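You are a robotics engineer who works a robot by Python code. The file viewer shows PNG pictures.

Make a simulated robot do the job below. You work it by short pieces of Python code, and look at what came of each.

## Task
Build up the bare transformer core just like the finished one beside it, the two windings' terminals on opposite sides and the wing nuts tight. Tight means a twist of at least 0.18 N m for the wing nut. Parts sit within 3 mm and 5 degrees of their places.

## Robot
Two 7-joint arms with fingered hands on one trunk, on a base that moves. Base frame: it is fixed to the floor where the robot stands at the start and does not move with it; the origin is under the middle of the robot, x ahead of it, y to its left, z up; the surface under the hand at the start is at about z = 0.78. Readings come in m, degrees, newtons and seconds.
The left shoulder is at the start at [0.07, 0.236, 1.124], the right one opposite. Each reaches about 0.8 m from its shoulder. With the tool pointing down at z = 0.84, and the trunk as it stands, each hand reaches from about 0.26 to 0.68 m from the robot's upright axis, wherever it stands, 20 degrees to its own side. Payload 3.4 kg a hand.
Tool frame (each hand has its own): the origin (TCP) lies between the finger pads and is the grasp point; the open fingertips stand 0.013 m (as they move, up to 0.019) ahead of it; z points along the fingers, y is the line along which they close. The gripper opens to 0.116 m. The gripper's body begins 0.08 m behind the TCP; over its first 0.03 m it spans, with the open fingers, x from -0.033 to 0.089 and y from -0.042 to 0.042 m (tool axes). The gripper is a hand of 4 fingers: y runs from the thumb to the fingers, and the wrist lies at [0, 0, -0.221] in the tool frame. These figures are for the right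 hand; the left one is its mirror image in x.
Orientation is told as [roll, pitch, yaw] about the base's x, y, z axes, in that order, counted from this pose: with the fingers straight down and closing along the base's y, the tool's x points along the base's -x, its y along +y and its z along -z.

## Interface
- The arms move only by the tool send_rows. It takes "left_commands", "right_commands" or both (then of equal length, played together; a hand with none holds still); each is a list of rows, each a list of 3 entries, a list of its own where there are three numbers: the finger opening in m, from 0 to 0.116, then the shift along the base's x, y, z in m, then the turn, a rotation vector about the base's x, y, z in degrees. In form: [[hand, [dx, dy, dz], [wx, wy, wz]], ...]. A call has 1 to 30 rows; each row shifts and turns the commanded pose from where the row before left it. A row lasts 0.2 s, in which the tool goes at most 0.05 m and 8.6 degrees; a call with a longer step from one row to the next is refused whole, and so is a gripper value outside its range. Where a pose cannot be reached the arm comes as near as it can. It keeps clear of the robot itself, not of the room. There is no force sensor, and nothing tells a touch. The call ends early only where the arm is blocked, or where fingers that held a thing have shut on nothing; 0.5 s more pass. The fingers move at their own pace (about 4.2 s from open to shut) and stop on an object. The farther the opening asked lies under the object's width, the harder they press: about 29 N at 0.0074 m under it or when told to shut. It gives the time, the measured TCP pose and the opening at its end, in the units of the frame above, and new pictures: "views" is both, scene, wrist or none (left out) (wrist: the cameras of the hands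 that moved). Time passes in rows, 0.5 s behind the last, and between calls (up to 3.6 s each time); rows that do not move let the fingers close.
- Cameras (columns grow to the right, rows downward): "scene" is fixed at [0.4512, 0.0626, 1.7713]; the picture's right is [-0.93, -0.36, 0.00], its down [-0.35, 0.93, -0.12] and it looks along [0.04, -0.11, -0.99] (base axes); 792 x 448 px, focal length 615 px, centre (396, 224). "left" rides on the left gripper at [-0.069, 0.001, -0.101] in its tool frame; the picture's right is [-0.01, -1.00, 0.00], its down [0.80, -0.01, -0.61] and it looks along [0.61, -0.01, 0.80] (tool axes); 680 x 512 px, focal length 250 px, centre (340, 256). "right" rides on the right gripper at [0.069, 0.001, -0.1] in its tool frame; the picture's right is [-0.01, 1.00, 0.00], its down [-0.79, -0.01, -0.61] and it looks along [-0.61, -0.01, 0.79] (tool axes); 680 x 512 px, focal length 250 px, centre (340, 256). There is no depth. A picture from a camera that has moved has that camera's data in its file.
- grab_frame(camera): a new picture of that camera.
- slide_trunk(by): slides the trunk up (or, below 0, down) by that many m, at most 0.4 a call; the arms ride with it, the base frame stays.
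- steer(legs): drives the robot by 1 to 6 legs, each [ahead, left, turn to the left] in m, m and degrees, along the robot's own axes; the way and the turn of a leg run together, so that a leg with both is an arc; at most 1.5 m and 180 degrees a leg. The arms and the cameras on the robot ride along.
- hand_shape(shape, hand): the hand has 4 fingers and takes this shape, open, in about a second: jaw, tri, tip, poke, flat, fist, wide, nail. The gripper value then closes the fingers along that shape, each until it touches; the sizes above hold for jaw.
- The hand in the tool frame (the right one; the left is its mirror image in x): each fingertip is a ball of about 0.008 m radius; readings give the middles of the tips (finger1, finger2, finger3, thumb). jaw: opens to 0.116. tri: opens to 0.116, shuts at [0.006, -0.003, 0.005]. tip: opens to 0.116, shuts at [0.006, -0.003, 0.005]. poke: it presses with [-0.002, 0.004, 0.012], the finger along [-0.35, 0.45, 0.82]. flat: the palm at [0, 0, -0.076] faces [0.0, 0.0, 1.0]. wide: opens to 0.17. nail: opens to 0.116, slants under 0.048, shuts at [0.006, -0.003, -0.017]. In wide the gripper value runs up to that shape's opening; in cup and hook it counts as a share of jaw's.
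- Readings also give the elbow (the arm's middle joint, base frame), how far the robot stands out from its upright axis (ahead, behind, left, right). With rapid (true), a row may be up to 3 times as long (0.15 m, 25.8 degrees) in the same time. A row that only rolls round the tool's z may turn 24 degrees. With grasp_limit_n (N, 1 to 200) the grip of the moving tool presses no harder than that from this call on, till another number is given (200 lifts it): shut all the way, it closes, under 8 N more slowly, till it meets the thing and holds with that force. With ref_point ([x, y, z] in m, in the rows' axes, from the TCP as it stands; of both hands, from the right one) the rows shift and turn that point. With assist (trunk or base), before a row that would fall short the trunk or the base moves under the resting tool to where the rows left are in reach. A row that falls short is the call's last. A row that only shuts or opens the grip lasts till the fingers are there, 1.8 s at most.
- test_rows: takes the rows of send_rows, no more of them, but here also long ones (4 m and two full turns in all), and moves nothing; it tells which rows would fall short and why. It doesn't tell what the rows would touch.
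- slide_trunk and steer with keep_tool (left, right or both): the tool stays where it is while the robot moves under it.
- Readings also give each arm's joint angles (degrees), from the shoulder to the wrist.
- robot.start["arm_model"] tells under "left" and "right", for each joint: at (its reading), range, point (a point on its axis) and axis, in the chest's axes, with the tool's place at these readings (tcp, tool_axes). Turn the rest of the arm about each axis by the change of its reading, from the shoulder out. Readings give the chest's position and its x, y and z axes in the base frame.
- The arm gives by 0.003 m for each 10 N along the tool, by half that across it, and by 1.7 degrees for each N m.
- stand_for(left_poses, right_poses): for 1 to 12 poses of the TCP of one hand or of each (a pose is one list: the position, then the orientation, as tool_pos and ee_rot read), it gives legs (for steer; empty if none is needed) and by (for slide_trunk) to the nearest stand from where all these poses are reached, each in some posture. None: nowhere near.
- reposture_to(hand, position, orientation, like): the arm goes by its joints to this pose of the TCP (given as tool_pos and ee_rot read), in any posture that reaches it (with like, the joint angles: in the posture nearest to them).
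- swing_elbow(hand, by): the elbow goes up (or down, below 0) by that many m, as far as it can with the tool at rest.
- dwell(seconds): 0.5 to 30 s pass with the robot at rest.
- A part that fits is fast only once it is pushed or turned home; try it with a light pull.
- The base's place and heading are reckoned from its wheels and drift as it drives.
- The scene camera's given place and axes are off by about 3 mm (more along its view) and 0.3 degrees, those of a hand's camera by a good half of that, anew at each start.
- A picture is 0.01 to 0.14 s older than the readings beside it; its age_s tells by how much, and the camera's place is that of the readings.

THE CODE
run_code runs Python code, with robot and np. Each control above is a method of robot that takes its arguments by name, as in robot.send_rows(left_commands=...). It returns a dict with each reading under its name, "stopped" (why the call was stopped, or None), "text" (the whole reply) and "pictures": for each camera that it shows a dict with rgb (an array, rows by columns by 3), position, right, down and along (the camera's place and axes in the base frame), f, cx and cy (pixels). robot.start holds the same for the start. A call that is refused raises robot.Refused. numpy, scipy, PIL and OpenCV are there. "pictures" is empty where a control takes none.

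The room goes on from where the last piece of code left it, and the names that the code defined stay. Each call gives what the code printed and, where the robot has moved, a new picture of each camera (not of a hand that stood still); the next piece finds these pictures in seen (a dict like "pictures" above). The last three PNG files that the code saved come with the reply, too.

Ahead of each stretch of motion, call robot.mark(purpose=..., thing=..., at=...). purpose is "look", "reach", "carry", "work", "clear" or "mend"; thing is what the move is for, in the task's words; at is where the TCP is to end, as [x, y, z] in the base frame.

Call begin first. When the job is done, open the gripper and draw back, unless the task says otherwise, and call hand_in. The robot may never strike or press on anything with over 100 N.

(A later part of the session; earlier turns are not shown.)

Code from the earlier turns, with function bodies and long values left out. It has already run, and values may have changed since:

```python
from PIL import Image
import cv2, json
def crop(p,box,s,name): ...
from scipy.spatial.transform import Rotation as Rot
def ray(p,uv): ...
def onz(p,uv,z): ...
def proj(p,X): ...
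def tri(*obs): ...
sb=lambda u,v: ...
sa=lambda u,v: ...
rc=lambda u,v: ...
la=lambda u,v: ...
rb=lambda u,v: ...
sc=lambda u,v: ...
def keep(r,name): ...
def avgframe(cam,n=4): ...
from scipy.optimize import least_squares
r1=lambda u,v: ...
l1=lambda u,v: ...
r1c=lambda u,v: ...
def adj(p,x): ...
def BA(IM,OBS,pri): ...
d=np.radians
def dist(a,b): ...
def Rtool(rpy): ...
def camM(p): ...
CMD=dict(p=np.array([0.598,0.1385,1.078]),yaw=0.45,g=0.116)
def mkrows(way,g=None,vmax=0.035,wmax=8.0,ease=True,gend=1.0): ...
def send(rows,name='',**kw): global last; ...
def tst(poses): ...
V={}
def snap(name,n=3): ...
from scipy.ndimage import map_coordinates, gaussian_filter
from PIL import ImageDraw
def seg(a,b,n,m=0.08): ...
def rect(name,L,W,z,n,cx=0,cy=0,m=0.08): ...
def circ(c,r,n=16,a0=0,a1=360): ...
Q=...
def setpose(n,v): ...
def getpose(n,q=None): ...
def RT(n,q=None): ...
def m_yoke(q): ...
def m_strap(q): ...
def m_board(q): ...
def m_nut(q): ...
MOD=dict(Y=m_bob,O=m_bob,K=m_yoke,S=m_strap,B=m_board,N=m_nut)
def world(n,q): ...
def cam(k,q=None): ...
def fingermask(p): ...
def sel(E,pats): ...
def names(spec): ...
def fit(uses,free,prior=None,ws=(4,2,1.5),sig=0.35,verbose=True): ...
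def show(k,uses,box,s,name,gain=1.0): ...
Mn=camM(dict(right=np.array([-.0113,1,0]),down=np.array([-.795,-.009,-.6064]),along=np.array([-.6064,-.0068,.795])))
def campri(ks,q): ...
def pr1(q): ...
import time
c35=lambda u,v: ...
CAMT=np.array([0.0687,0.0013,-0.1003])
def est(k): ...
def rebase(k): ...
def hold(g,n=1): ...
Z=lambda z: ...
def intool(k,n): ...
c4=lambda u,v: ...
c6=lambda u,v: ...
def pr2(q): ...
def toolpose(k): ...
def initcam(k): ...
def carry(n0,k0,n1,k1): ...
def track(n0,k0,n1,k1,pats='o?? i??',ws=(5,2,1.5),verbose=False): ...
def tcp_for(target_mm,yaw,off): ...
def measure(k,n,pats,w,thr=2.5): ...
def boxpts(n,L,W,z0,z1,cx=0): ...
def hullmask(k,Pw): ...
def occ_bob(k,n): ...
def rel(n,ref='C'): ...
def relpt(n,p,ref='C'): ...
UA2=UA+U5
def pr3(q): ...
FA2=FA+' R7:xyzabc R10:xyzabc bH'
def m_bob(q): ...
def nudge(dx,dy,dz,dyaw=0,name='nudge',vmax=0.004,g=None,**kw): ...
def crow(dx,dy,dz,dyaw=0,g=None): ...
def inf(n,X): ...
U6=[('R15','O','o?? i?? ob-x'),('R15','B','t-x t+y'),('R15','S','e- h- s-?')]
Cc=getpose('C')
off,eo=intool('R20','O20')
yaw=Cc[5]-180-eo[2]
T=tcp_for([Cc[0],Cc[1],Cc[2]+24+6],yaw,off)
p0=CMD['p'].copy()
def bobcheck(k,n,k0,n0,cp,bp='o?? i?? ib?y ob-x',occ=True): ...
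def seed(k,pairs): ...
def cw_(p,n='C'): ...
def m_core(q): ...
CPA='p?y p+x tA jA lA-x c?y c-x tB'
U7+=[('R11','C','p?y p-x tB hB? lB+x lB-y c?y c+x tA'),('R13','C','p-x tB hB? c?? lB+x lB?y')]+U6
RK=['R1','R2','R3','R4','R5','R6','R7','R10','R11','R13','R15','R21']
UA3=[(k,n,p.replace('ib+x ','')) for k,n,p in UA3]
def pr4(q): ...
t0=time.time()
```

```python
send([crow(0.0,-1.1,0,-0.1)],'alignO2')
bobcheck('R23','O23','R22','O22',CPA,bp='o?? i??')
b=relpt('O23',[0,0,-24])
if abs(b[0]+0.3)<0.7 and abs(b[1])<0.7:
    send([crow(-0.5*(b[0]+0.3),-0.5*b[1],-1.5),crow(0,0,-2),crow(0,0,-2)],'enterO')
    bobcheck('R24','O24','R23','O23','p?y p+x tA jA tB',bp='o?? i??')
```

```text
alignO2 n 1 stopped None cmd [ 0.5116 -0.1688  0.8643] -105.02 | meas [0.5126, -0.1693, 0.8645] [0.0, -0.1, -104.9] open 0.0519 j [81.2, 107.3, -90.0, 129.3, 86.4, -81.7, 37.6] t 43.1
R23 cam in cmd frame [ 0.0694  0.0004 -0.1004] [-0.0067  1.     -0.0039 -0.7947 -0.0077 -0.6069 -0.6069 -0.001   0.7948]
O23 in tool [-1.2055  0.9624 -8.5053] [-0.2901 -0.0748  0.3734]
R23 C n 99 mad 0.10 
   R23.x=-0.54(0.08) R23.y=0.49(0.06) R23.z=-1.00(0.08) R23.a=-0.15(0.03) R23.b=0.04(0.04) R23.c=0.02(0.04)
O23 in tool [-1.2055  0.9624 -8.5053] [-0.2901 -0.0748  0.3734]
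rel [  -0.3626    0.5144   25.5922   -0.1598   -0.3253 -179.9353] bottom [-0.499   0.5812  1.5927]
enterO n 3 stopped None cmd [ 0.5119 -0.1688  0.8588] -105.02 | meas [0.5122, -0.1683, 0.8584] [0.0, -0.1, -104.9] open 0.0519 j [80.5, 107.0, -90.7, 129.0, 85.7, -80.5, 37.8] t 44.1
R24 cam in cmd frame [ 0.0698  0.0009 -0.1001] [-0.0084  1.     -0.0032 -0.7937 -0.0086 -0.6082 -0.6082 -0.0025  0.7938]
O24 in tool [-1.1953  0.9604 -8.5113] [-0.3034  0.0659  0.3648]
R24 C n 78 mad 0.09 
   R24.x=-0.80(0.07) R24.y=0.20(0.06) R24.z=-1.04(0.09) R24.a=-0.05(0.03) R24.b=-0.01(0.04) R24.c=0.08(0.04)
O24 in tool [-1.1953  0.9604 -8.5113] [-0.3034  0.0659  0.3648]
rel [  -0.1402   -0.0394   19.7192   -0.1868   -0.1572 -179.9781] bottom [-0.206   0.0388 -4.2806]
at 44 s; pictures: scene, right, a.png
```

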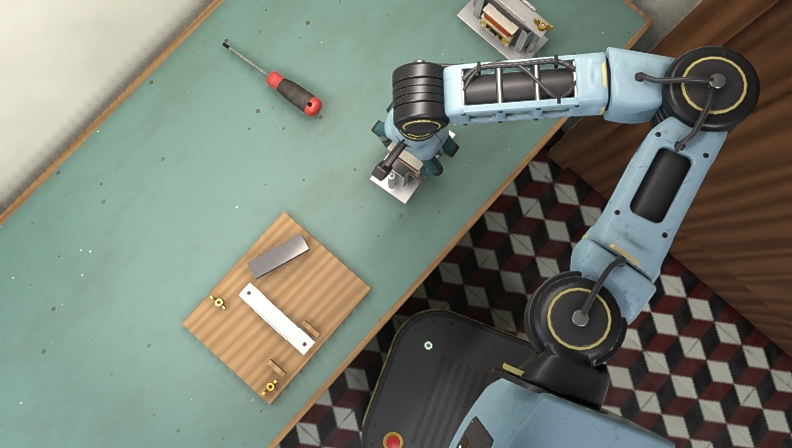

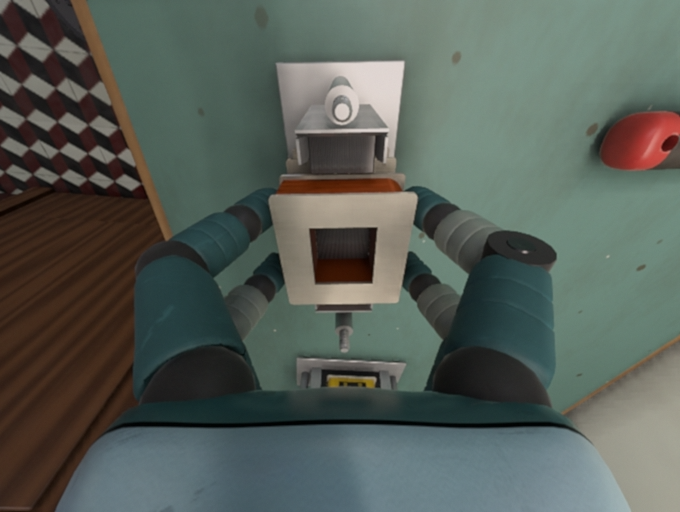

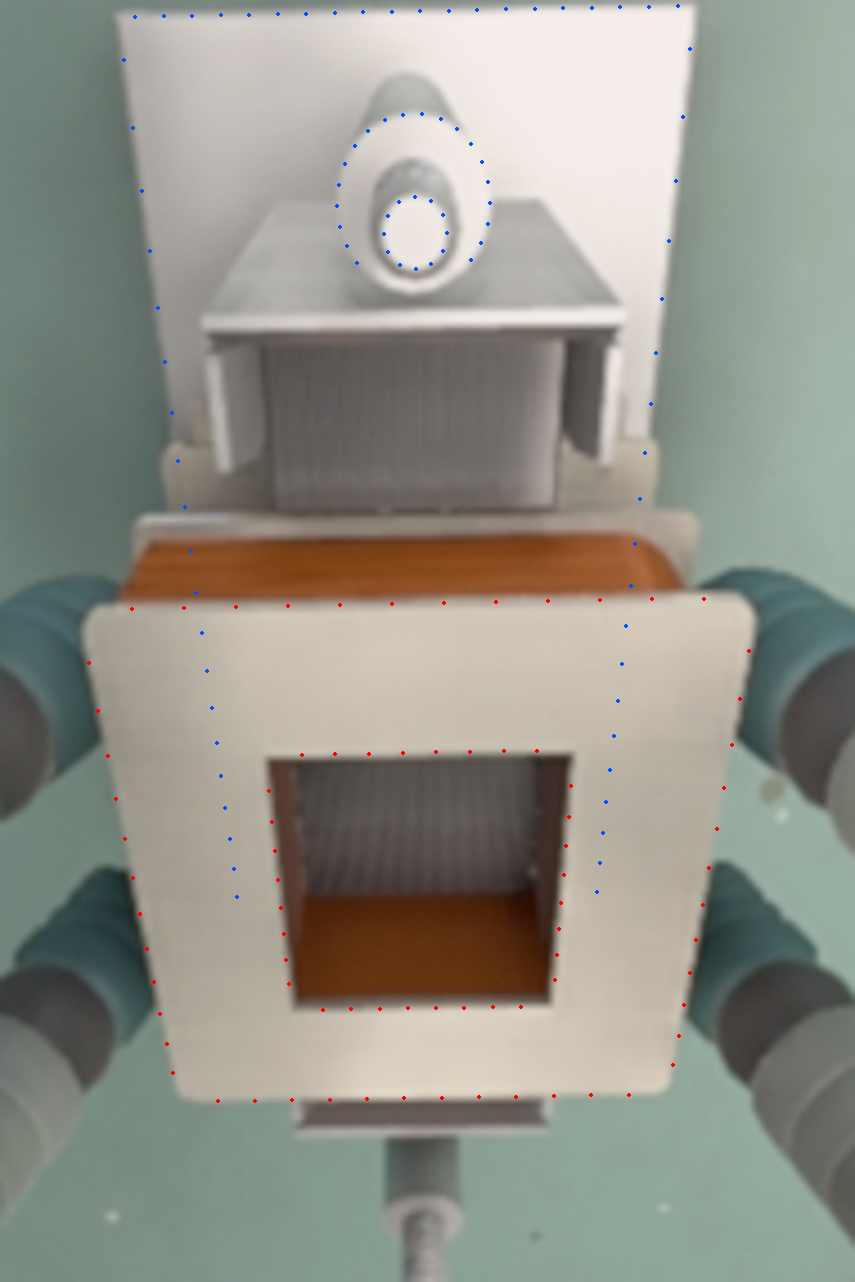

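```python
send([crow(0,0,-4),crow(0,0,-7),crow(0,0,-6),crow(0,0,-2.5),crow(0,0,-1.5)],'seatO')
bobcheck('R25','O25','R24','O24','p+x tA jA lA-x tB',bp='o?y i-x',occ=False)
```

```text
seatO n 5 stopped None cmd [ 0.5119 -0.1688  0.8378] -105.02 | meas [0.5131, -0.1685, 0.8386] [0.1, -0.2, -104.9] open 0.0522 j [78.5, 106.0, -92.9, 128.2, 83.4, -76.9, 38.4] t 45.6
R25 cam in cmd frame [ 0.0706  0.0001 -0.0991] [-0.0074  1.     -0.0029 -0.7933 -0.0077 -0.6088 -0.6088 -0.0022  0.7933]
O25 in tool [-1.3807  1.0468 -8.3752] [-0.6776  0.3941  0.4406]
R25 C n 43 mad 0.17 
   R25.x=-0.99(0.14) R25.y=0.51(0.12) R25.z=-1.18(0.15) R25.a=-0.36(0.05) R25.b=0.01(0.11) R25.c=0.10(0.08)
O25 in tool [-1.3807  1.0469 -8.3752] [-0.6776  0.3941  0.4406]
rel [   0.1999    0.714    -2.107    -0.5231   -0.1862 -179.8275] bottom [  0.1213   0.9329 -26.1059]
at 46 s; pictures: scene, right, a.png
```

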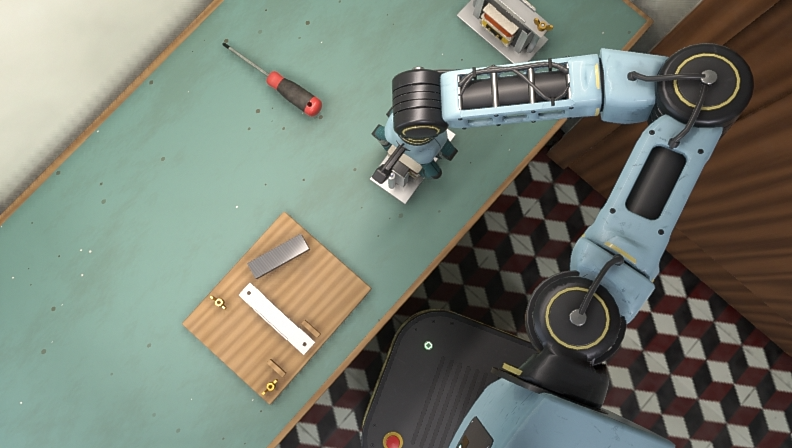

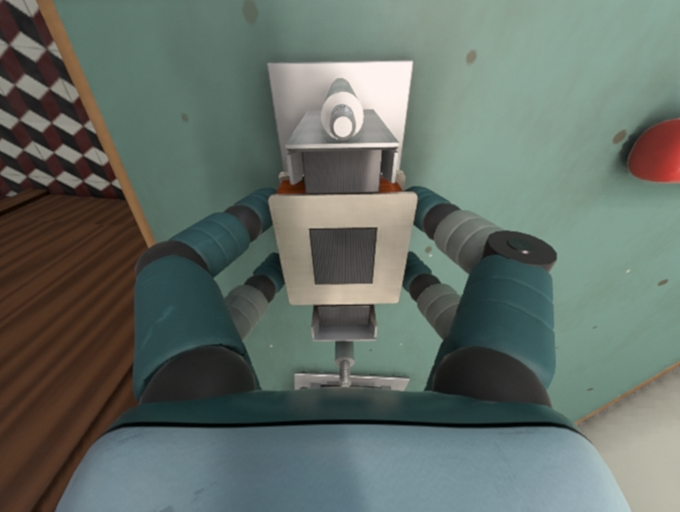

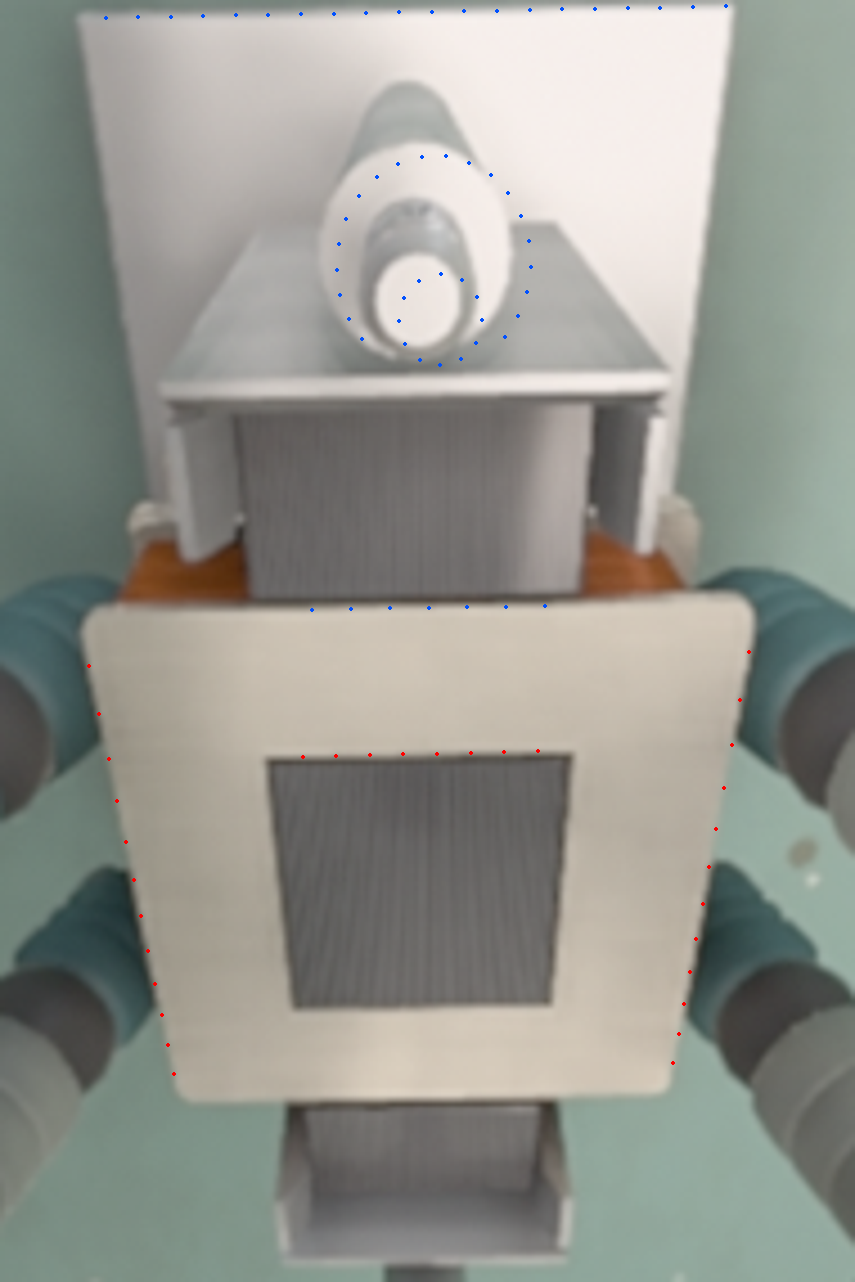

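```python
def coarse(k,uses,who=None,rng=3.0,step=0.5,rz=None):
    """grid search of a shift (of the camera, or of the object who) for the best edge response"""
    im=gaussian_filter(V[k]['rgb'].astype(float),(1,1,0));gy,gx=np.gradient(im,axis=(0,1));c=cam(k)
    Pw=[];T=[]
    for kk,n,pats in uses:
        E=world(n,Q)
        for e in sel(E,pats): Pw.append(E[e][0]);T.append(E[e][1])
    Pw=np.vstack(Pw);T=np.vstack(T);uv=proj(c,Pw);t=proj(c,Pw+.05*T)-uv;t/=np.linalg.norm(t,axis=1)[:,None]
    bad=fingermask(V[k]).copy()
    if who is None and 'occ' in V[k]: bad|=V[k]['occ']
    ok=(uv[:,0]>5)&(uv[:,0]<675)&(uv[:,1]>5)&(uv[:,1]<500);ok[ok]&=~bad[uv[ok,1].astype(int),uv[ok,0].astype(int)];Pw,t=Pw[ok],t[ok]
    g=np.arange(-rng,rng+.01,step);gz=g if rz is None else np.arange(-rz,rz+.01,step);D=np.stack(np.meshgrid(g,g,gz),-1).reshape(-1,3)
    UV=proj(c,Pw[None]+D[:,None])-.5;S_=0
    for ch in range(3):
        a=map_coordinates(gx[...,ch],[UV[...,1],UV[...,0]],order=1);b=map_coordinates(gy[...,ch],[UV[...,1],UV[...,0]],order=1);S_=S_+(-t[:,1]*a+t[:,0]*b)**2
    best=D[np.argmax((S_**.3).sum(1))]
    if who is None: setpose(k,getpose(k)-np.r_[best,0,0,0])
    else: setpose(who,getpose(who)+np.r_[best,0,0,0])
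def camfit(k,uses,verbose=True):
    initcam(k);coarse(k,uses);fit(uses,k+':xyzabc',lambda q:campri([k],q),ws=(2,1.5),verbose=verbose)
robot.mark(purpose='clear',thing='orange winding',at=[0.512,-0.169,0.90])
send(hold(0.065,1),'openO2');snap('R26')
U=[('R26','C','p+x p?y tA jA tB lA?y')];camfit('R26',U);track('O25','R25','O26','R26',pats='o?y o+x');print(rel('O26'))
show('R26',U+[('R26','O26','o?y o+x')],(250,50,440,400),4,'a.png',1.3)
if rel('O26')[2]<0.5:
    K_=getpose('K');robot.mark(purpose='reach',thing='yoke',at=[K_[0]/1000,K_[1]/1000,0.799]);p0=CMD['p'].copy()
    send(mkrows([([p0[0],p0[1],0.885],-105),([p0[0]+.012,p0[1]+0.012,0.905],-107),([0.645,0.052,0.875],-129),([0.6515,0.0625,0.832],-129.5)],g=0.065,vmax=0.035)[:3],'upO') if False else None
    rows=mkrows([([p0[0],p0[1],0.885],-105),([p0[0]+.012,p0[1]+0.012,0.905],-107),([0.645,0.052,0.875],-129),([0.6515,0.0625,0.832],-129.5)],g=0.042,vmax=0.035)
    for r_ in rows[:4]: r_[0]=0.065
    send(rows,'toK');snap('R27');initcam('R27');setpose('K27',K_+[0,-1,0,0,0,-179.7])
    U=[('R27','K27','t*')];coarse('R27',U,'K27',rz=1);fit(U,'K27:xyzc',ws=(3,1.5));print(intool('R27','K27'));show('R27',U,(140,0,540,340),3,'b.png')
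```

```text
openO2 n 1 stopped None cmd [ 0.5119 -0.1688  0.8378] -105.02 | meas [0.5127, -0.1685, 0.8389] [0.1, -0.2, -104.9] open 0.0649 j [78.5, 106.1, -92.9, 128.3, 83.4, -76.9, 38.3] t 46.6
R26 cam in cmd frame [ 0.0705 -0.0003 -0.0994] [-0.0072  1.     -0.0028 -0.7935 -0.0074 -0.6086 -0.6086 -0.0022  0.7935]
R26 C n 83 mad 0.16 lA-y:0.9
   R26.x=-0.19(0.05) R26.y=-0.43(0.06) R26.z=0.62(0.15) R26.a=-0.08(0.03) R26.b=-0.06(0.03) R26.c=0.16(0.07)
O26 in tool [-1.5207  1.2781 -7.9475] [-0.2105  0.1769  0.4071]
[  -0.2613   -0.2052   -0.8192   -0.0658   -0.0969 -179.79  ]
toK n 12 stopped None cmd [0.6515 0.0625 0.832 ] -129.5 | meas [0.6531, 0.0648, 0.8324] [0.2, -0.1, -129.2] open 0.041 j [79.7, 50.5, -90.2, 108.2, 80.8, -84.4, 97.8] t 50.0
R27 cam in cmd frame [ 0.0706 -0.0017 -0.1012] [-0.005   1.     -0.0031 -0.7925 -0.0058 -0.6099 -0.6099 -0.0006  0.7925]
R27 K27 n 40 mad 0.20 
   K27.x=651.09(0.07) K27.y=62.49(0.07) K27.z=803.48(0.16) K27.c=-129.05(0.13)
(array([-1.5747,  1.8063, 29.731 ]), array([-0.1722,  0.2474,  0.0883]))
at 50 s; pictures: scene, right, a.png, b.png
```

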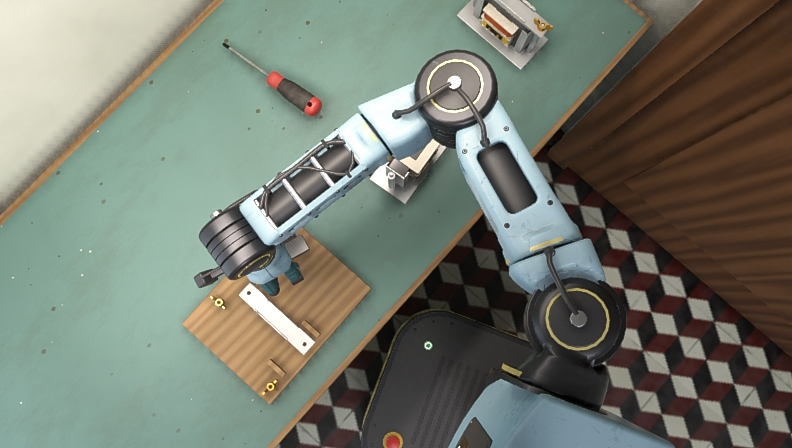

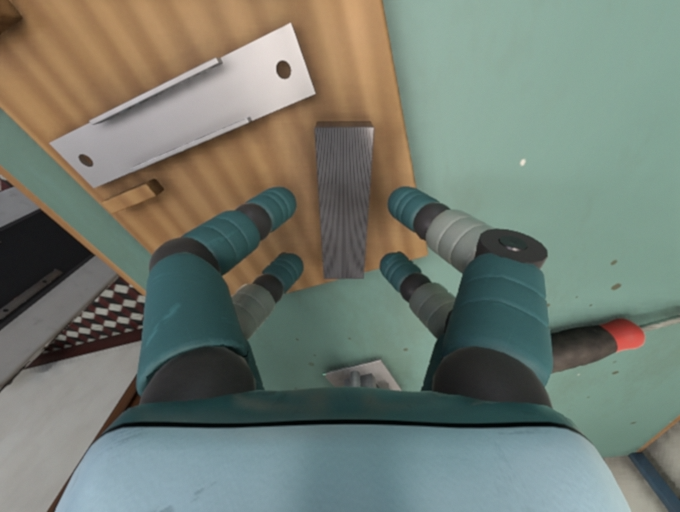

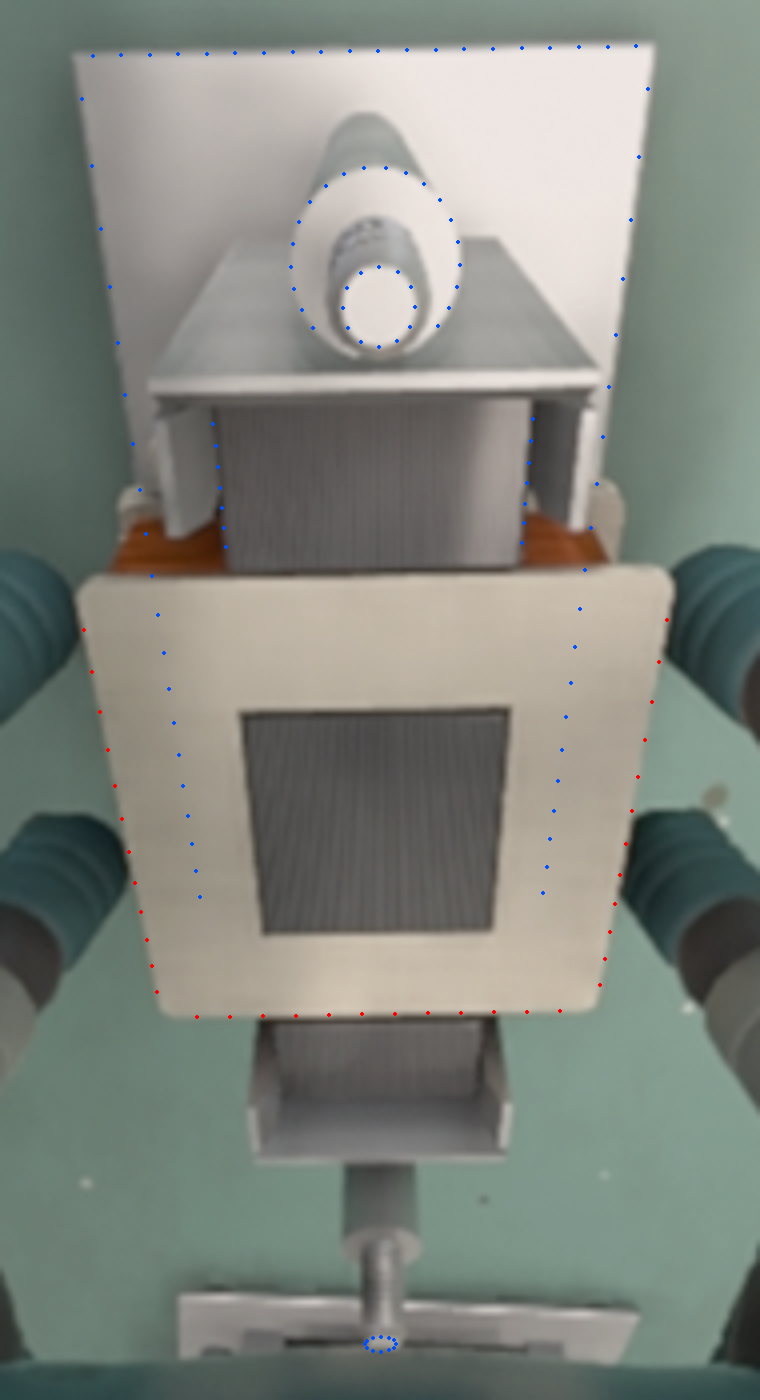

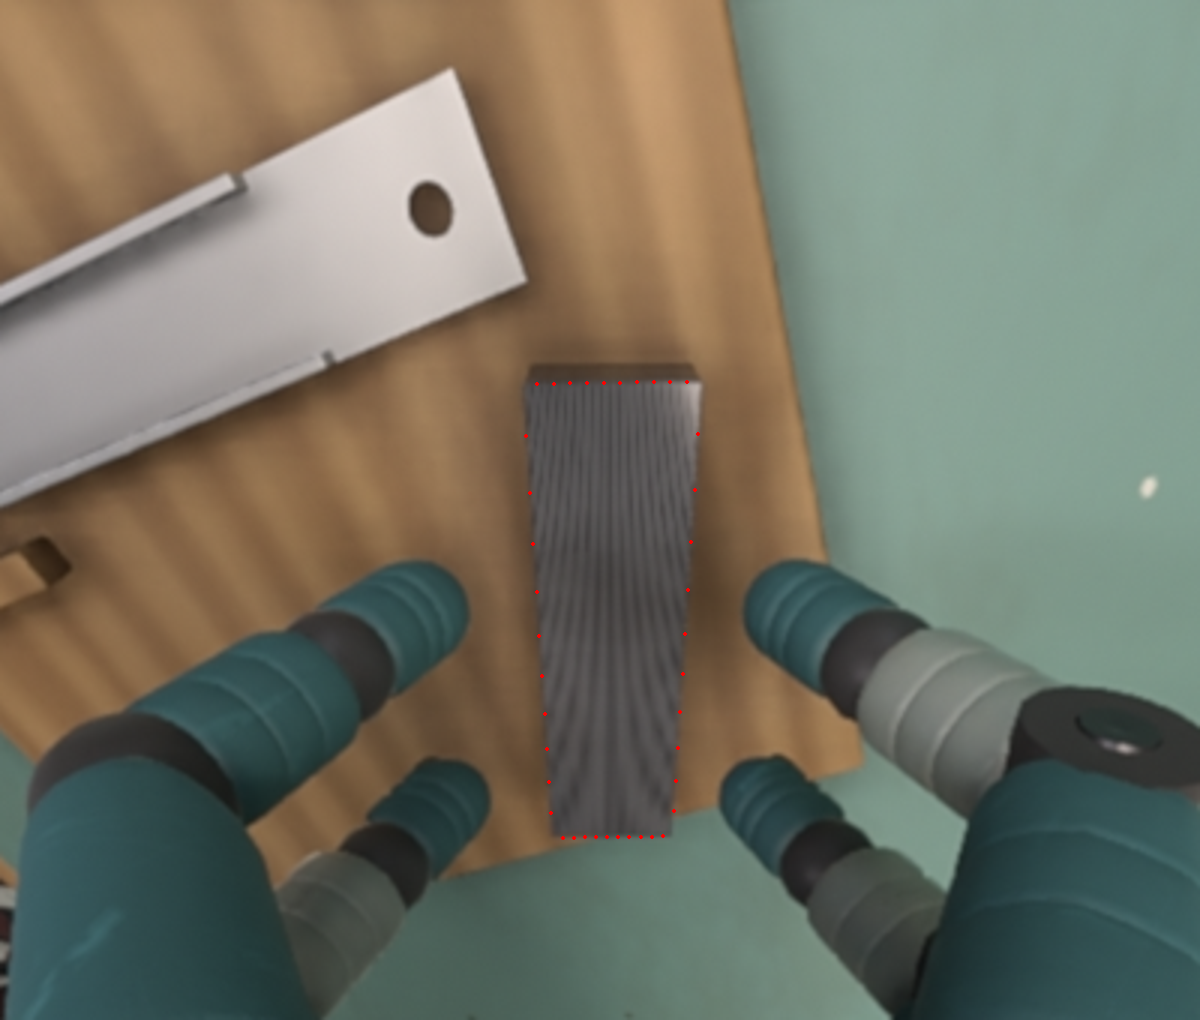

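```python
def tmove(dx,dy,dz): return CMD['p']+Rtool([0,0,CMD['yaw']])@np.array([dx,dy,dz])/1000
send(mkrows([(tmove(-1.6,1.3,33.3),-129.4)],vmax=0.013),'downK');snap('R28');initcam('R28');setpose('K28',getpose('K27'))
U=[('R28','K28','t*')];coarse('R28',U,'K28',rz=2);fit(U,'K28:xyzc',ws=(3,1.5));print(intool('R28','K28'),last['right_fingertips'])
send(hold(0.014,2),'gripK');snap('R29');track('K28','R28','K29','R29',pats='t*');print(last['right_fingertips'])
robot.mark(purpose='carry',thing='yoke',at=[0.513,-0.170,0.860])
send(mkrows([(tmove(0,0,-20),-129.4)],vmax=0.01),'liftK');snap('R30');track('K29','R29','K30','R30',pats='t*',verbose=True)
show('R30',[('R30','K30','t*')],(190,110,490,345),4,'b.png')
```

```text
downK n 4 stopped None cmd [0.6515 0.0604 0.7987] -129.4 | meas [0.6515, 0.0625, 0.8019] [0.1, 0.0, -129.2] open 0.041 j [76.3, 50.1, -91.6, 106.4, 77.8, -80.9, 97.0] t 51.3
R28 cam in cmd frame [ 0.0703 -0.001  -0.1021] [-0.0061  1.     -0.0008 -0.7951 -0.0053 -0.6064 -0.6064 -0.003   0.7951]
R28 K28 n 40 mad 0.16 
   K28.x=652.43(0.05) K28.y=62.85(0.05) K28.z=801.58(0.11) K28.c=-129.18(0.09)
(array([ 0.8175,  1.0147, -1.0775]), array([-0.0449, -0.0015, -0.0823])) [[0.0188, 0.0292, 0.0044], [-0.019, 0.0292, 0.0045], [-0.0191, -0.0288, 0.0045], [0.0185, -0.0276, 0.0057]]
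gripK n 2 stopped None cmd [0.6515 0.0604 0.7987] -129.4 | meas [0.6527, 0.0609, 0.8011] [0.6, 0.0, -129.2] open 0.0269 j [76.3, 50.0, -91.7, 106.4, 77.4, -81.0, 97.3] t 52.4
R29 cam in cmd frame [ 0.0704  0.     -0.1018] [-0.0049  1.     -0.0073 -0.7944 -0.0083 -0.6073 -0.6073  0.0028  0.7944]
K29 in tool [ 0.1305  0.4982 -1.1106] [-0.673  -0.496  -0.2884]
[[0.0186, 0.0191, 0.0043], [-0.0186, 0.0189, 0.0045], [-0.0182, -0.0176, 0.0039], [0.0183, -0.018, 0.0028]]
liftK n 4 stopped None cmd [0.6515 0.0604 0.8187] -129.4 | meas [0.6531, 0.0586, 0.8183] [0.2, 0.0, -129.2] open 0.0269 j [77.7, 50.8, -90.3, 107.6, 79.2, -83.1, 97.2] t 53.6
R30 cam in cmd frame [ 0.0692 -0.0006 -0.1001] [-0.0082  1.     -0.0034 -0.7945 -0.0086 -0.6072 -0.6072 -0.0023  0.7945]
R30 K30 n 35 mad 0.17 
   K30.x=651.01(0.10) K30.y=61.28(0.10) K30.z=819.03(0.34) K30.a=-0.83(0.65) K30.b=-0.84(0.30) K30.c=-129.50(0.11)
K30 in tool [-0.0969  0.4177 -0.4659] [-1.0272 -0.789  -0.2755]
at 54 s; pictures: scene, right, b.png
```

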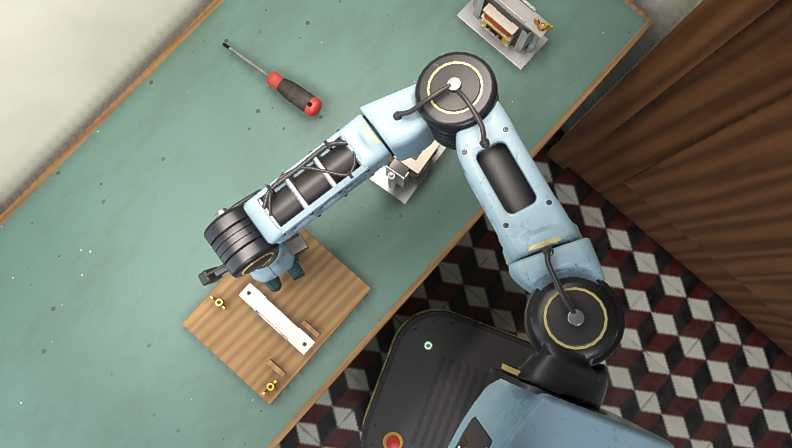

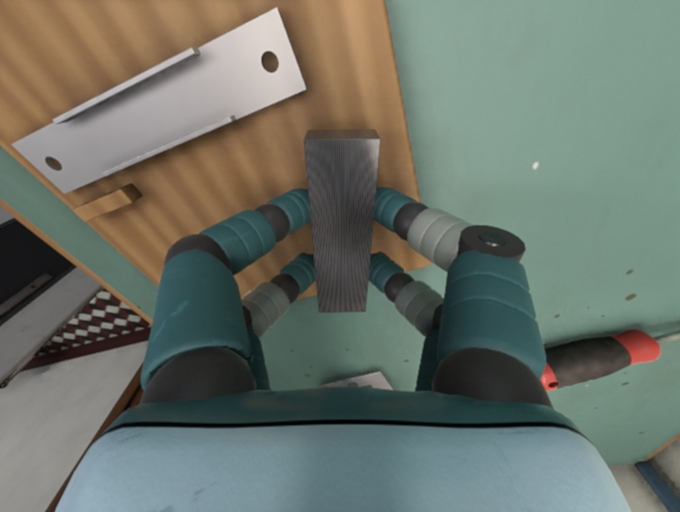

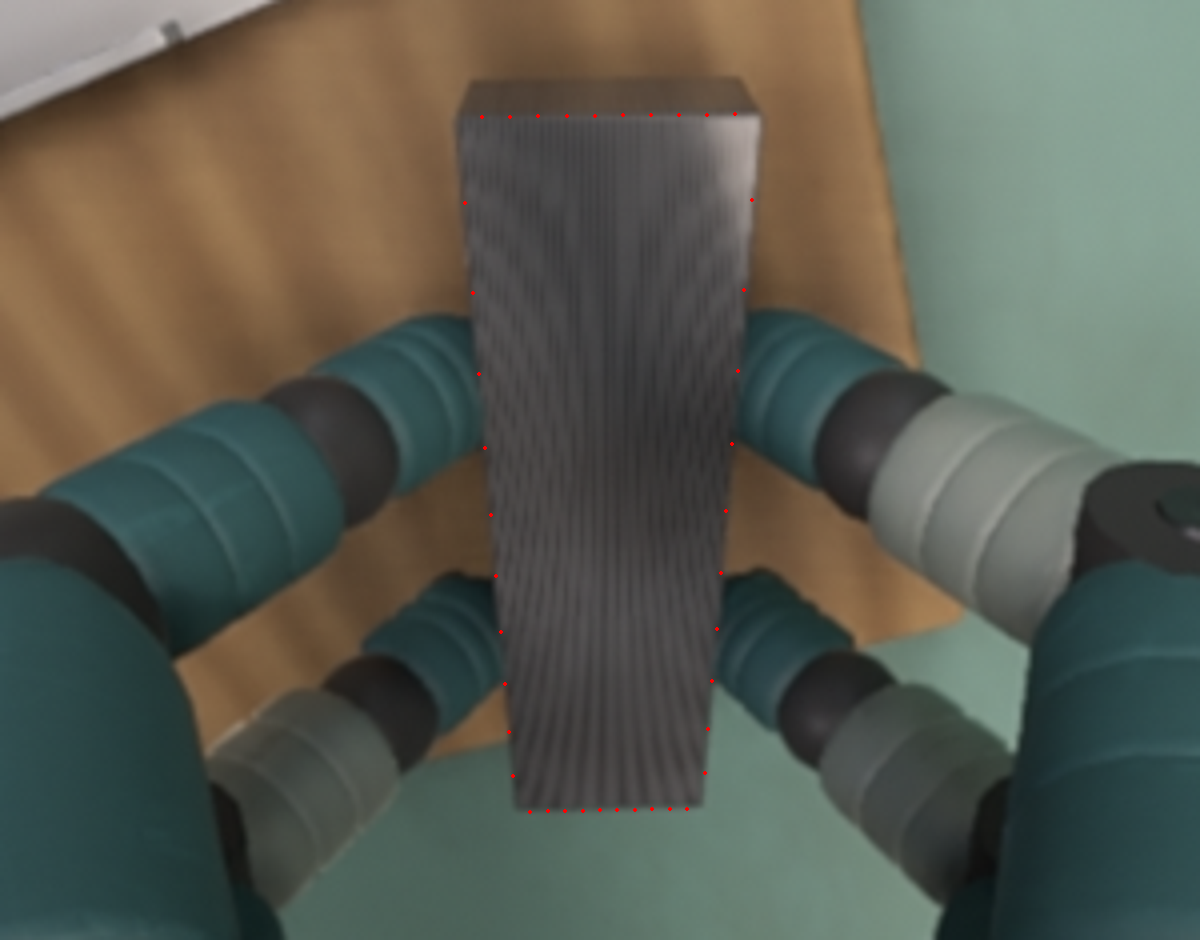

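```python
def shift(a,b,box):
    A=cv2.cvtColor(V[a]['rgb'],cv2.COLOR_RGB2GRAY).astype(np.float32);B=cv2.cvtColor(V[b]['rgb'],cv2.COLOR_RGB2GRAY).astype(np.float32)
    x0,y0,x1,y1=box;M=np.array([[1,0,x0],[0,1,y0]],np.float32)
    _,M=cv2.findTransformECC(A[y0:y1,x0:x1],B,M,cv2.MOTION_TRANSLATION,(3,100,1e-6),None,1);return M[:,2]-[x0,y0]
print(shift('R29','R30',(300,124,386,150)))
send(mkrows([([0.60,-0.04,0.835],-115)],vmax=0.025),'carryK1');snap('R31');track('K30','R30','K31','R31',pats='t*',verbose=True)
print(shift('R30','R31',(312,134,372,300)),last['right_fingertips'])
```

```text
[-0.0716  0.2045]
carryK1 n 6 stopped None cmd [ 0.6   -0.04   0.835] -115.0 | meas [0.5997, -0.0397, 0.8334] [0.1, 0.1, -114.9] open 0.0269 j [76.8, 74.5, -88.6, 121.0, 80.9, -81.9, 72.5] t 55.3
R31 cam in cmd frame [ 0.0687  0.0003 -0.0995] [-0.0095  1.     -0.001  -0.7963 -0.0081 -0.6049 -0.6049 -0.005   0.7963]
R31 K31 n 32 mad 0.16 
   K31.x=599.68(0.07) K31.y=-39.47(0.11) K31.z=835.27(0.29) K31.a=-0.62(0.66) K31.b=0.02(0.25) K31.c=-114.89(0.10)
K31 in tool [ 0.1856  0.2651 -1.2063] [-0.6735 -0.0891  0.0112]
[1.4668 2.7859] [[0.0186, 0.0191, 0.0043], [-0.0186, 0.0189, 0.0045], [-0.0196, -0.0183, 0.0036], [0.0183, -0.018, 0.0028]]
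at 55 s; pictures: scene, right
```

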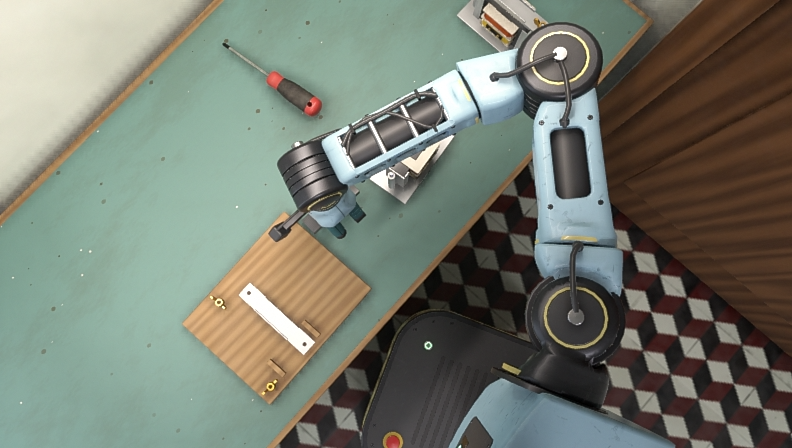

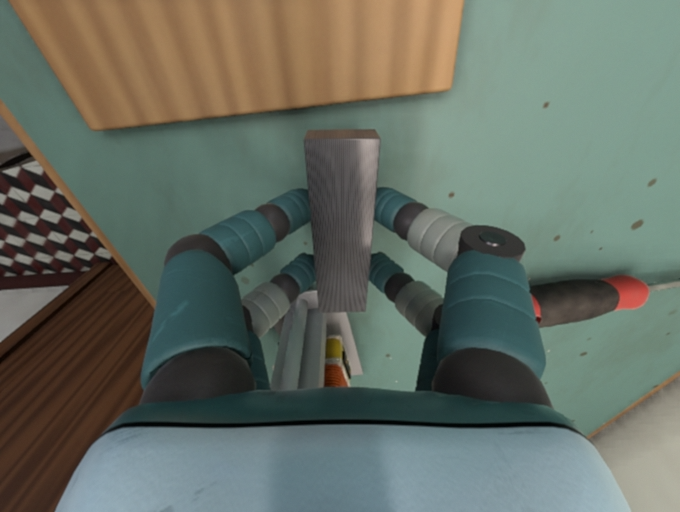

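```python
Cc=getpose('C');off,eo=intool('R31','K31');yaw=Cc[5]-180
T=tcp_for([Cc[0],Cc[1],Cc[2]+16+13],yaw,off)+[-0.0005,-0.0005,0];print(T,yaw)
send(mkrows([([0.575,-0.07,0.905],-109),([T[0],T[1],0.907],yaw),(T,yaw)],vmax=0.022),'carryK2');snap('R32')
def yokecheck(k,n,k0,n0,cp='p?y p+x tA jA tB'):
    track(n0,k0,n,k,pats='t*');V[k]['occ']=cv2.dilate((hullmask(k,boxpts(n,96,28,0,-16))|hullmask(k,boxpts('C',63,59,-1,-49))).astype(np.uint8),np.ones((5,5),np.uint8))>0;V[k]['held']=(n,)
    camfit(k,[(k,'C',cp)]);track(n0,k0,n,k,pats='t*',ws=(2,1.5));print('rel',rel(n));show(k,[(k,'C',cp),(k,n,'t*')],(250,50,440,400),4,'a.png',1.3)
yokecheck('R32','K32','R31','K31')
```

```text
[ 0.5122 -0.1708  0.875 ] -104.5078065514298
carryK2 n 11 stopped None cmd [ 0.5122 -0.1708  0.875 ] -104.51 | meas [0.5136, -0.17, 0.8742] [-0.2, 0.1, -104.7] open 0.0269 j [82.9, 107.5, -89.5, 129.1, 87.7, -83.7, 36.9] t 58.8
R32 cam in cmd frame [ 0.0696  0.0012 -0.0992] [-0.0113  0.9999  0.0027 -0.7949 -0.0073 -0.6067 -0.6066 -0.009   0.7949]
K32 in tool [-0.0652  0.3519 -0.9185] [-1.0047 -0.2506 -0.216 ]
R32 C n 76 mad 0.10 
   R32.x=-0.57(0.09) R32.y=1.20(0.07) R32.z=-0.85(0.10) R32.a=-0.03(0.03) R32.b=-0.12(0.04) R32.c=0.02(0.05)
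K32 in tool [-0.0651  0.3526 -0.9077] [-0.9658 -0.2433 -0.2178]
rel [  0.2146   0.1193  27.4109  -1.092   -0.3129 179.7299]
at 59 s; pictures: scene, right, a.png
```

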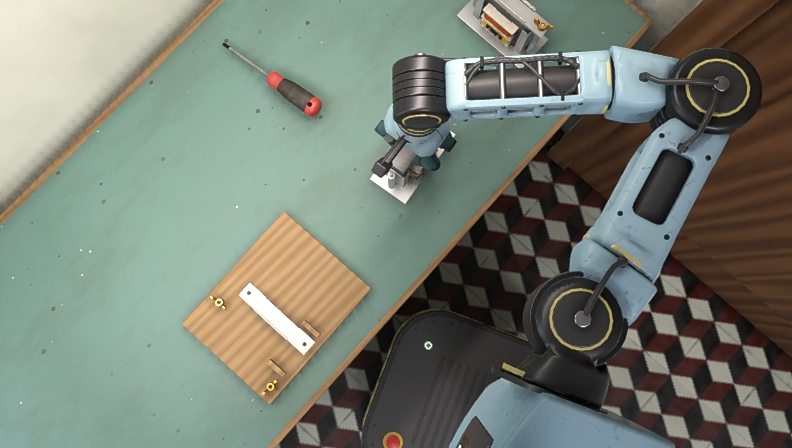

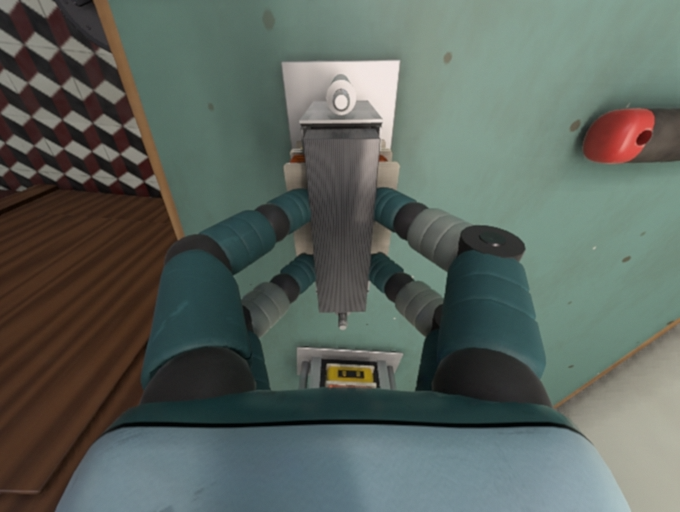

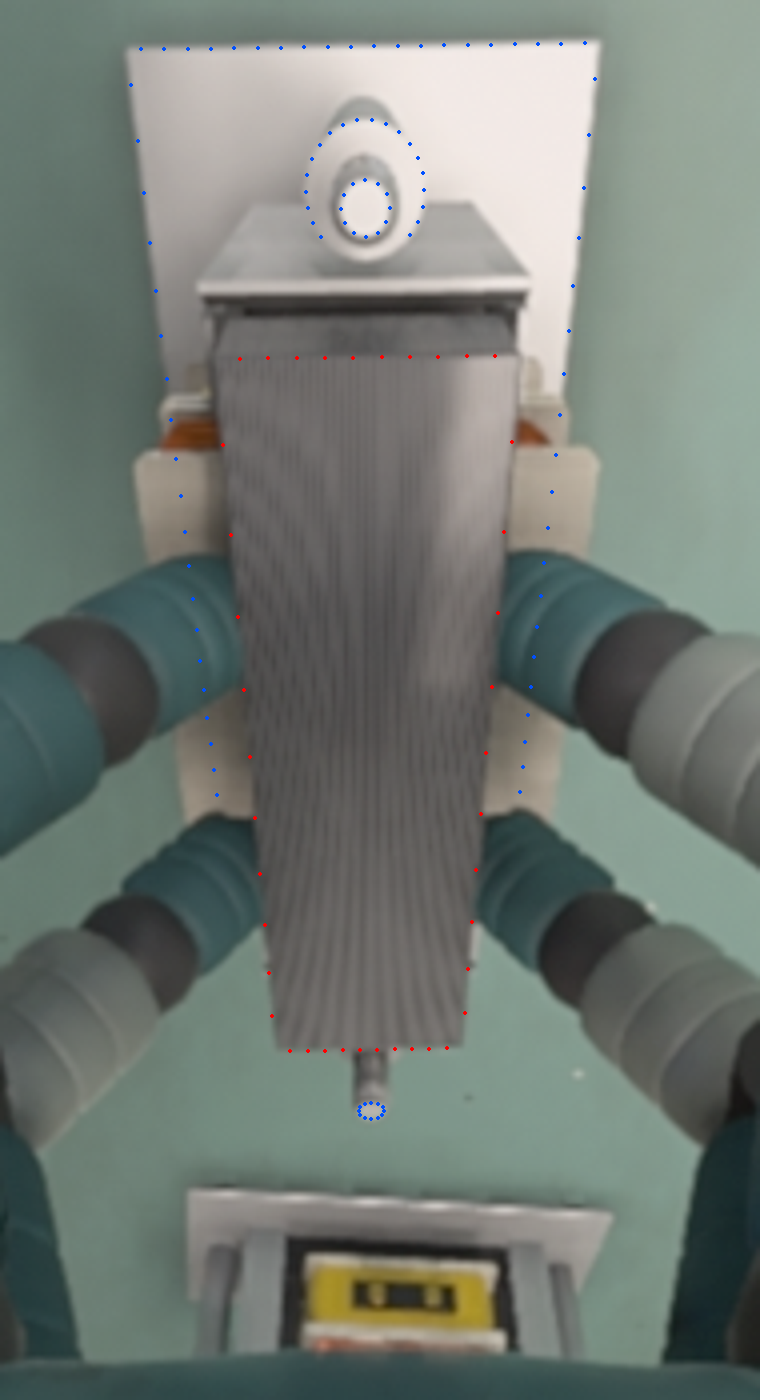

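```python
send([crow(-0.2,-0.2,-3,0.25),crow(0,0,-4),crow(0,0,-3),crow(0,0,-2.2)],'seatK');snap('R33');yokecheck('R33','K33','R32','K32')
if rel('K33')[2]<17.5:
    robot.mark(purpose='clear',thing='yoke',at=[0.512,-0.171,0.90])
    send(hold(0.040,1),'openK');snap('R34');yokecheck('R34','K34','R33','K33')
```

```text
seatK n 4 stopped None cmd [ 0.5123 -0.1711  0.8628] -104.26 | meas [0.5127, -0.1699, 0.8626] [-0.2, 0.2, -104.3] open 0.0269 j [81.7, 107.1, -90.8, 128.6, 86.5, -81.7, 36.4] t 60.0
R33 cam in cmd frame [ 0.0695  0.001  -0.0998] [-0.0075  1.      0.0034 -0.7955 -0.0039 -0.606  -0.6059 -0.0073  0.7955]
K33 in tool [-0.3059  0.3123 -0.104 ] [-1.4479 -1.0379 -0.4123]
R33 C n 76 mad 0.08 
   R33.x=-0.40(0.08) R33.y=0.78(0.06) R33.z=-0.28(0.09) R33.a=-0.07(0.03) R33.b=-0.08(0.04) R33.c=0.02(0.04)
K33 in tool [-0.2988  0.313  -0.1252] [-1.4176 -1.0235 -0.4   ]
rel [  -0.6648   -0.2303   15.5927   -1.6075   -1.0892 -179.9841]
openK n 1 stopped None cmd [ 0.5123 -0.1711  0.8628] -104.26 | meas [0.5132, -0.1695, 0.8629] [-0.2, 0.2, -104.3] open 0.0403 j [81.7, 106.9, -90.8, 128.5, 86.5, -81.7, 36.4] t 61.3
R34 cam in cmd frame [ 0.07    0.0012 -0.1001] [-0.0074  1.      0.0028 -0.7955 -0.0042 -0.6059 -0.6059 -0.0067  0.7955]
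K34 in tool [ 0.2829 -0.1031 -1.3561] [1.4147 0.4843 0.5386]
R34 C n 76 mad 0.10 
   R34.x=-0.51(0.08) R34.y=0.77(0.06) R34.z=-0.45(0.09) R34.a=-0.03(0.03) R34.b=-0.08(0.04) R34.c=0.01(0.04)
K34 in tool [ 0.2706 -0.1088 -1.3234] [1.398  0.4611 0.5159]
rel [   0.4352   -0.0383   16.8662    1.2366    0.444  -179.0742]
at 61 s; pictures: scene, right, a.png
```

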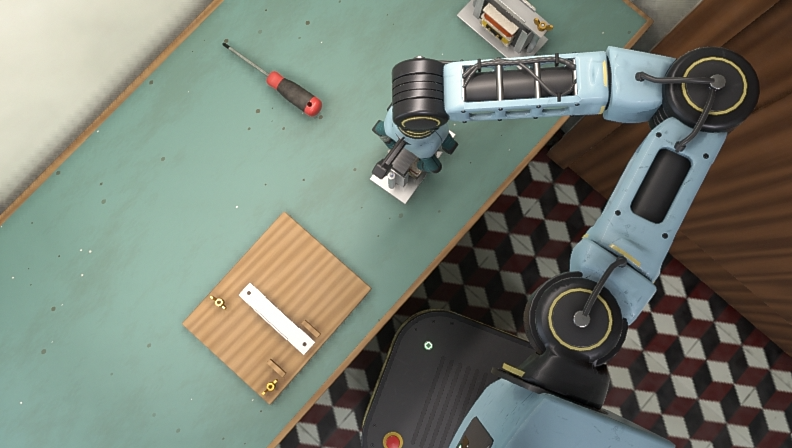

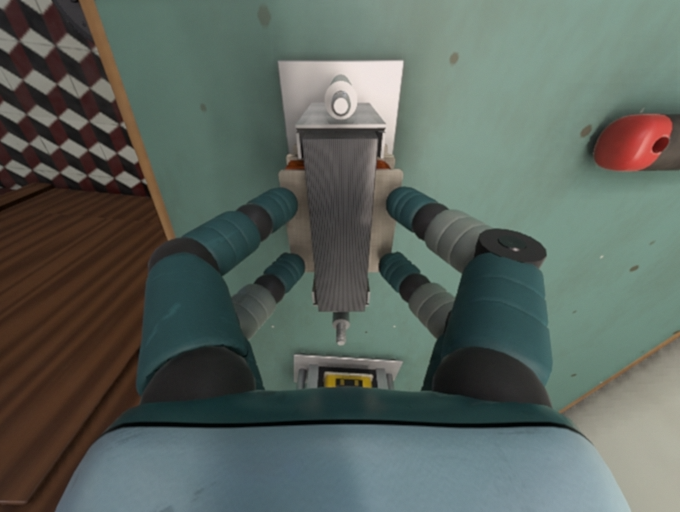

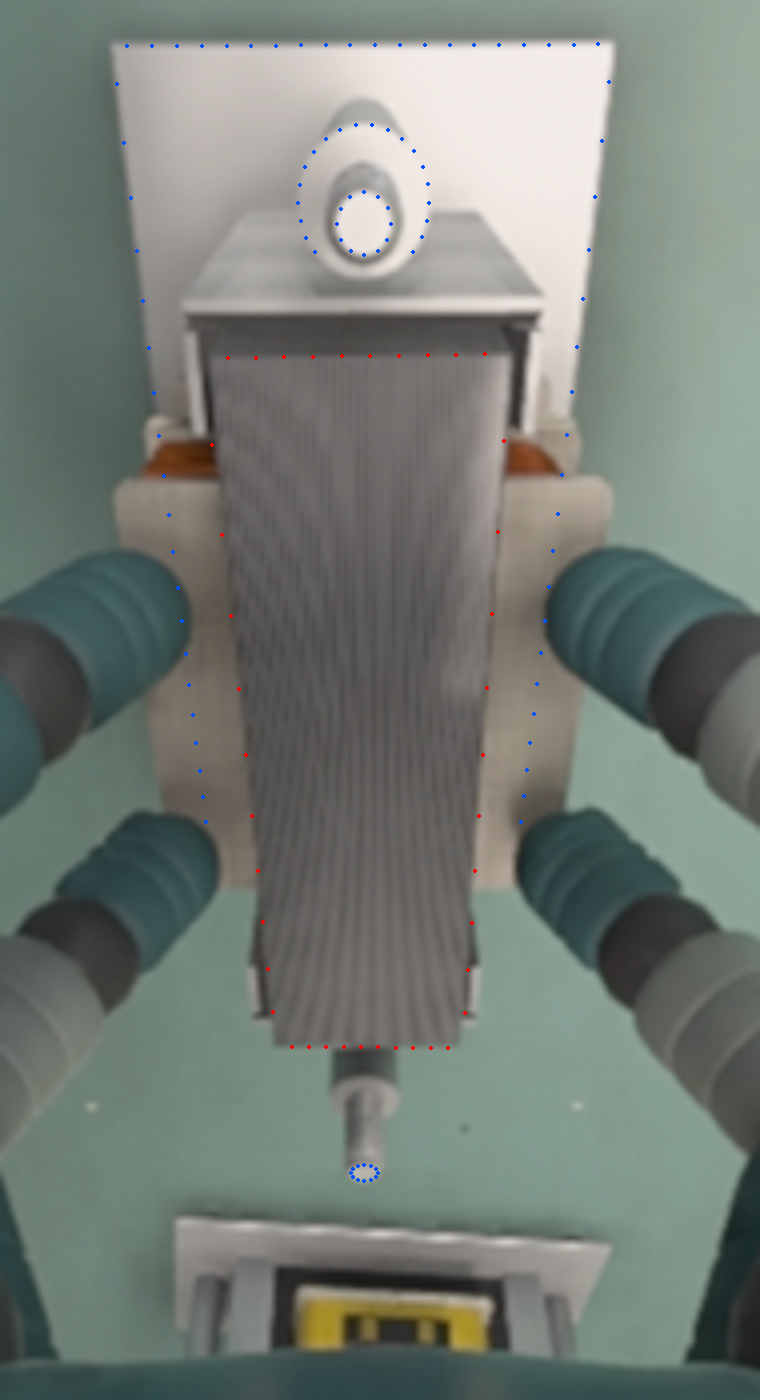

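```python
def tcam():
    m=getpose('m');M=Rot.from_rotvec(d(m[3:])).as_matrix()@Mn
    return dict(position=CAMT*1000+m[:3],right=M[:,0],down=M[:,1],along=M[:,2],f=250.4,cx=340,cy=256)
def balls(k,box,s,r=8,tips=None):
    im=Image.fromarray((255*(V[k]['rgb']/255.)**.7).astype(np.uint8)).crop(box);im=im.resize((int(im.width*s),int(im.height*s)),Image.BICUBIC);dr=ImageDraw.Draw(im);c=tcam()
    for t in np.array(V[k]['rd']['right_fingertips'] if tips is None else tips)*1000:
        w=t-c['position'];w/=np.linalg.norm(w);a=np.cross(w,[0,1,0]);a/=np.linalg.norm(a);b=np.cross(w,a);th=np.linspace(0,2*np.pi,36)[:,None]
        for u,v in (proj(c,np.vstack([t+r*(np.cos(th)*a+np.sin(th)*b),t]))-box[:2])*s: dr.ellipse([u-1,v-1,u+1,v+1],fill='red')
    return np.array(im)
Image.fromarray(np.vstack([balls(k,(190,175,490,300),4.5) for k in('R3','R27','R31')])).save('b.png')
```

```text
at 61 s; pictures: b.png
```

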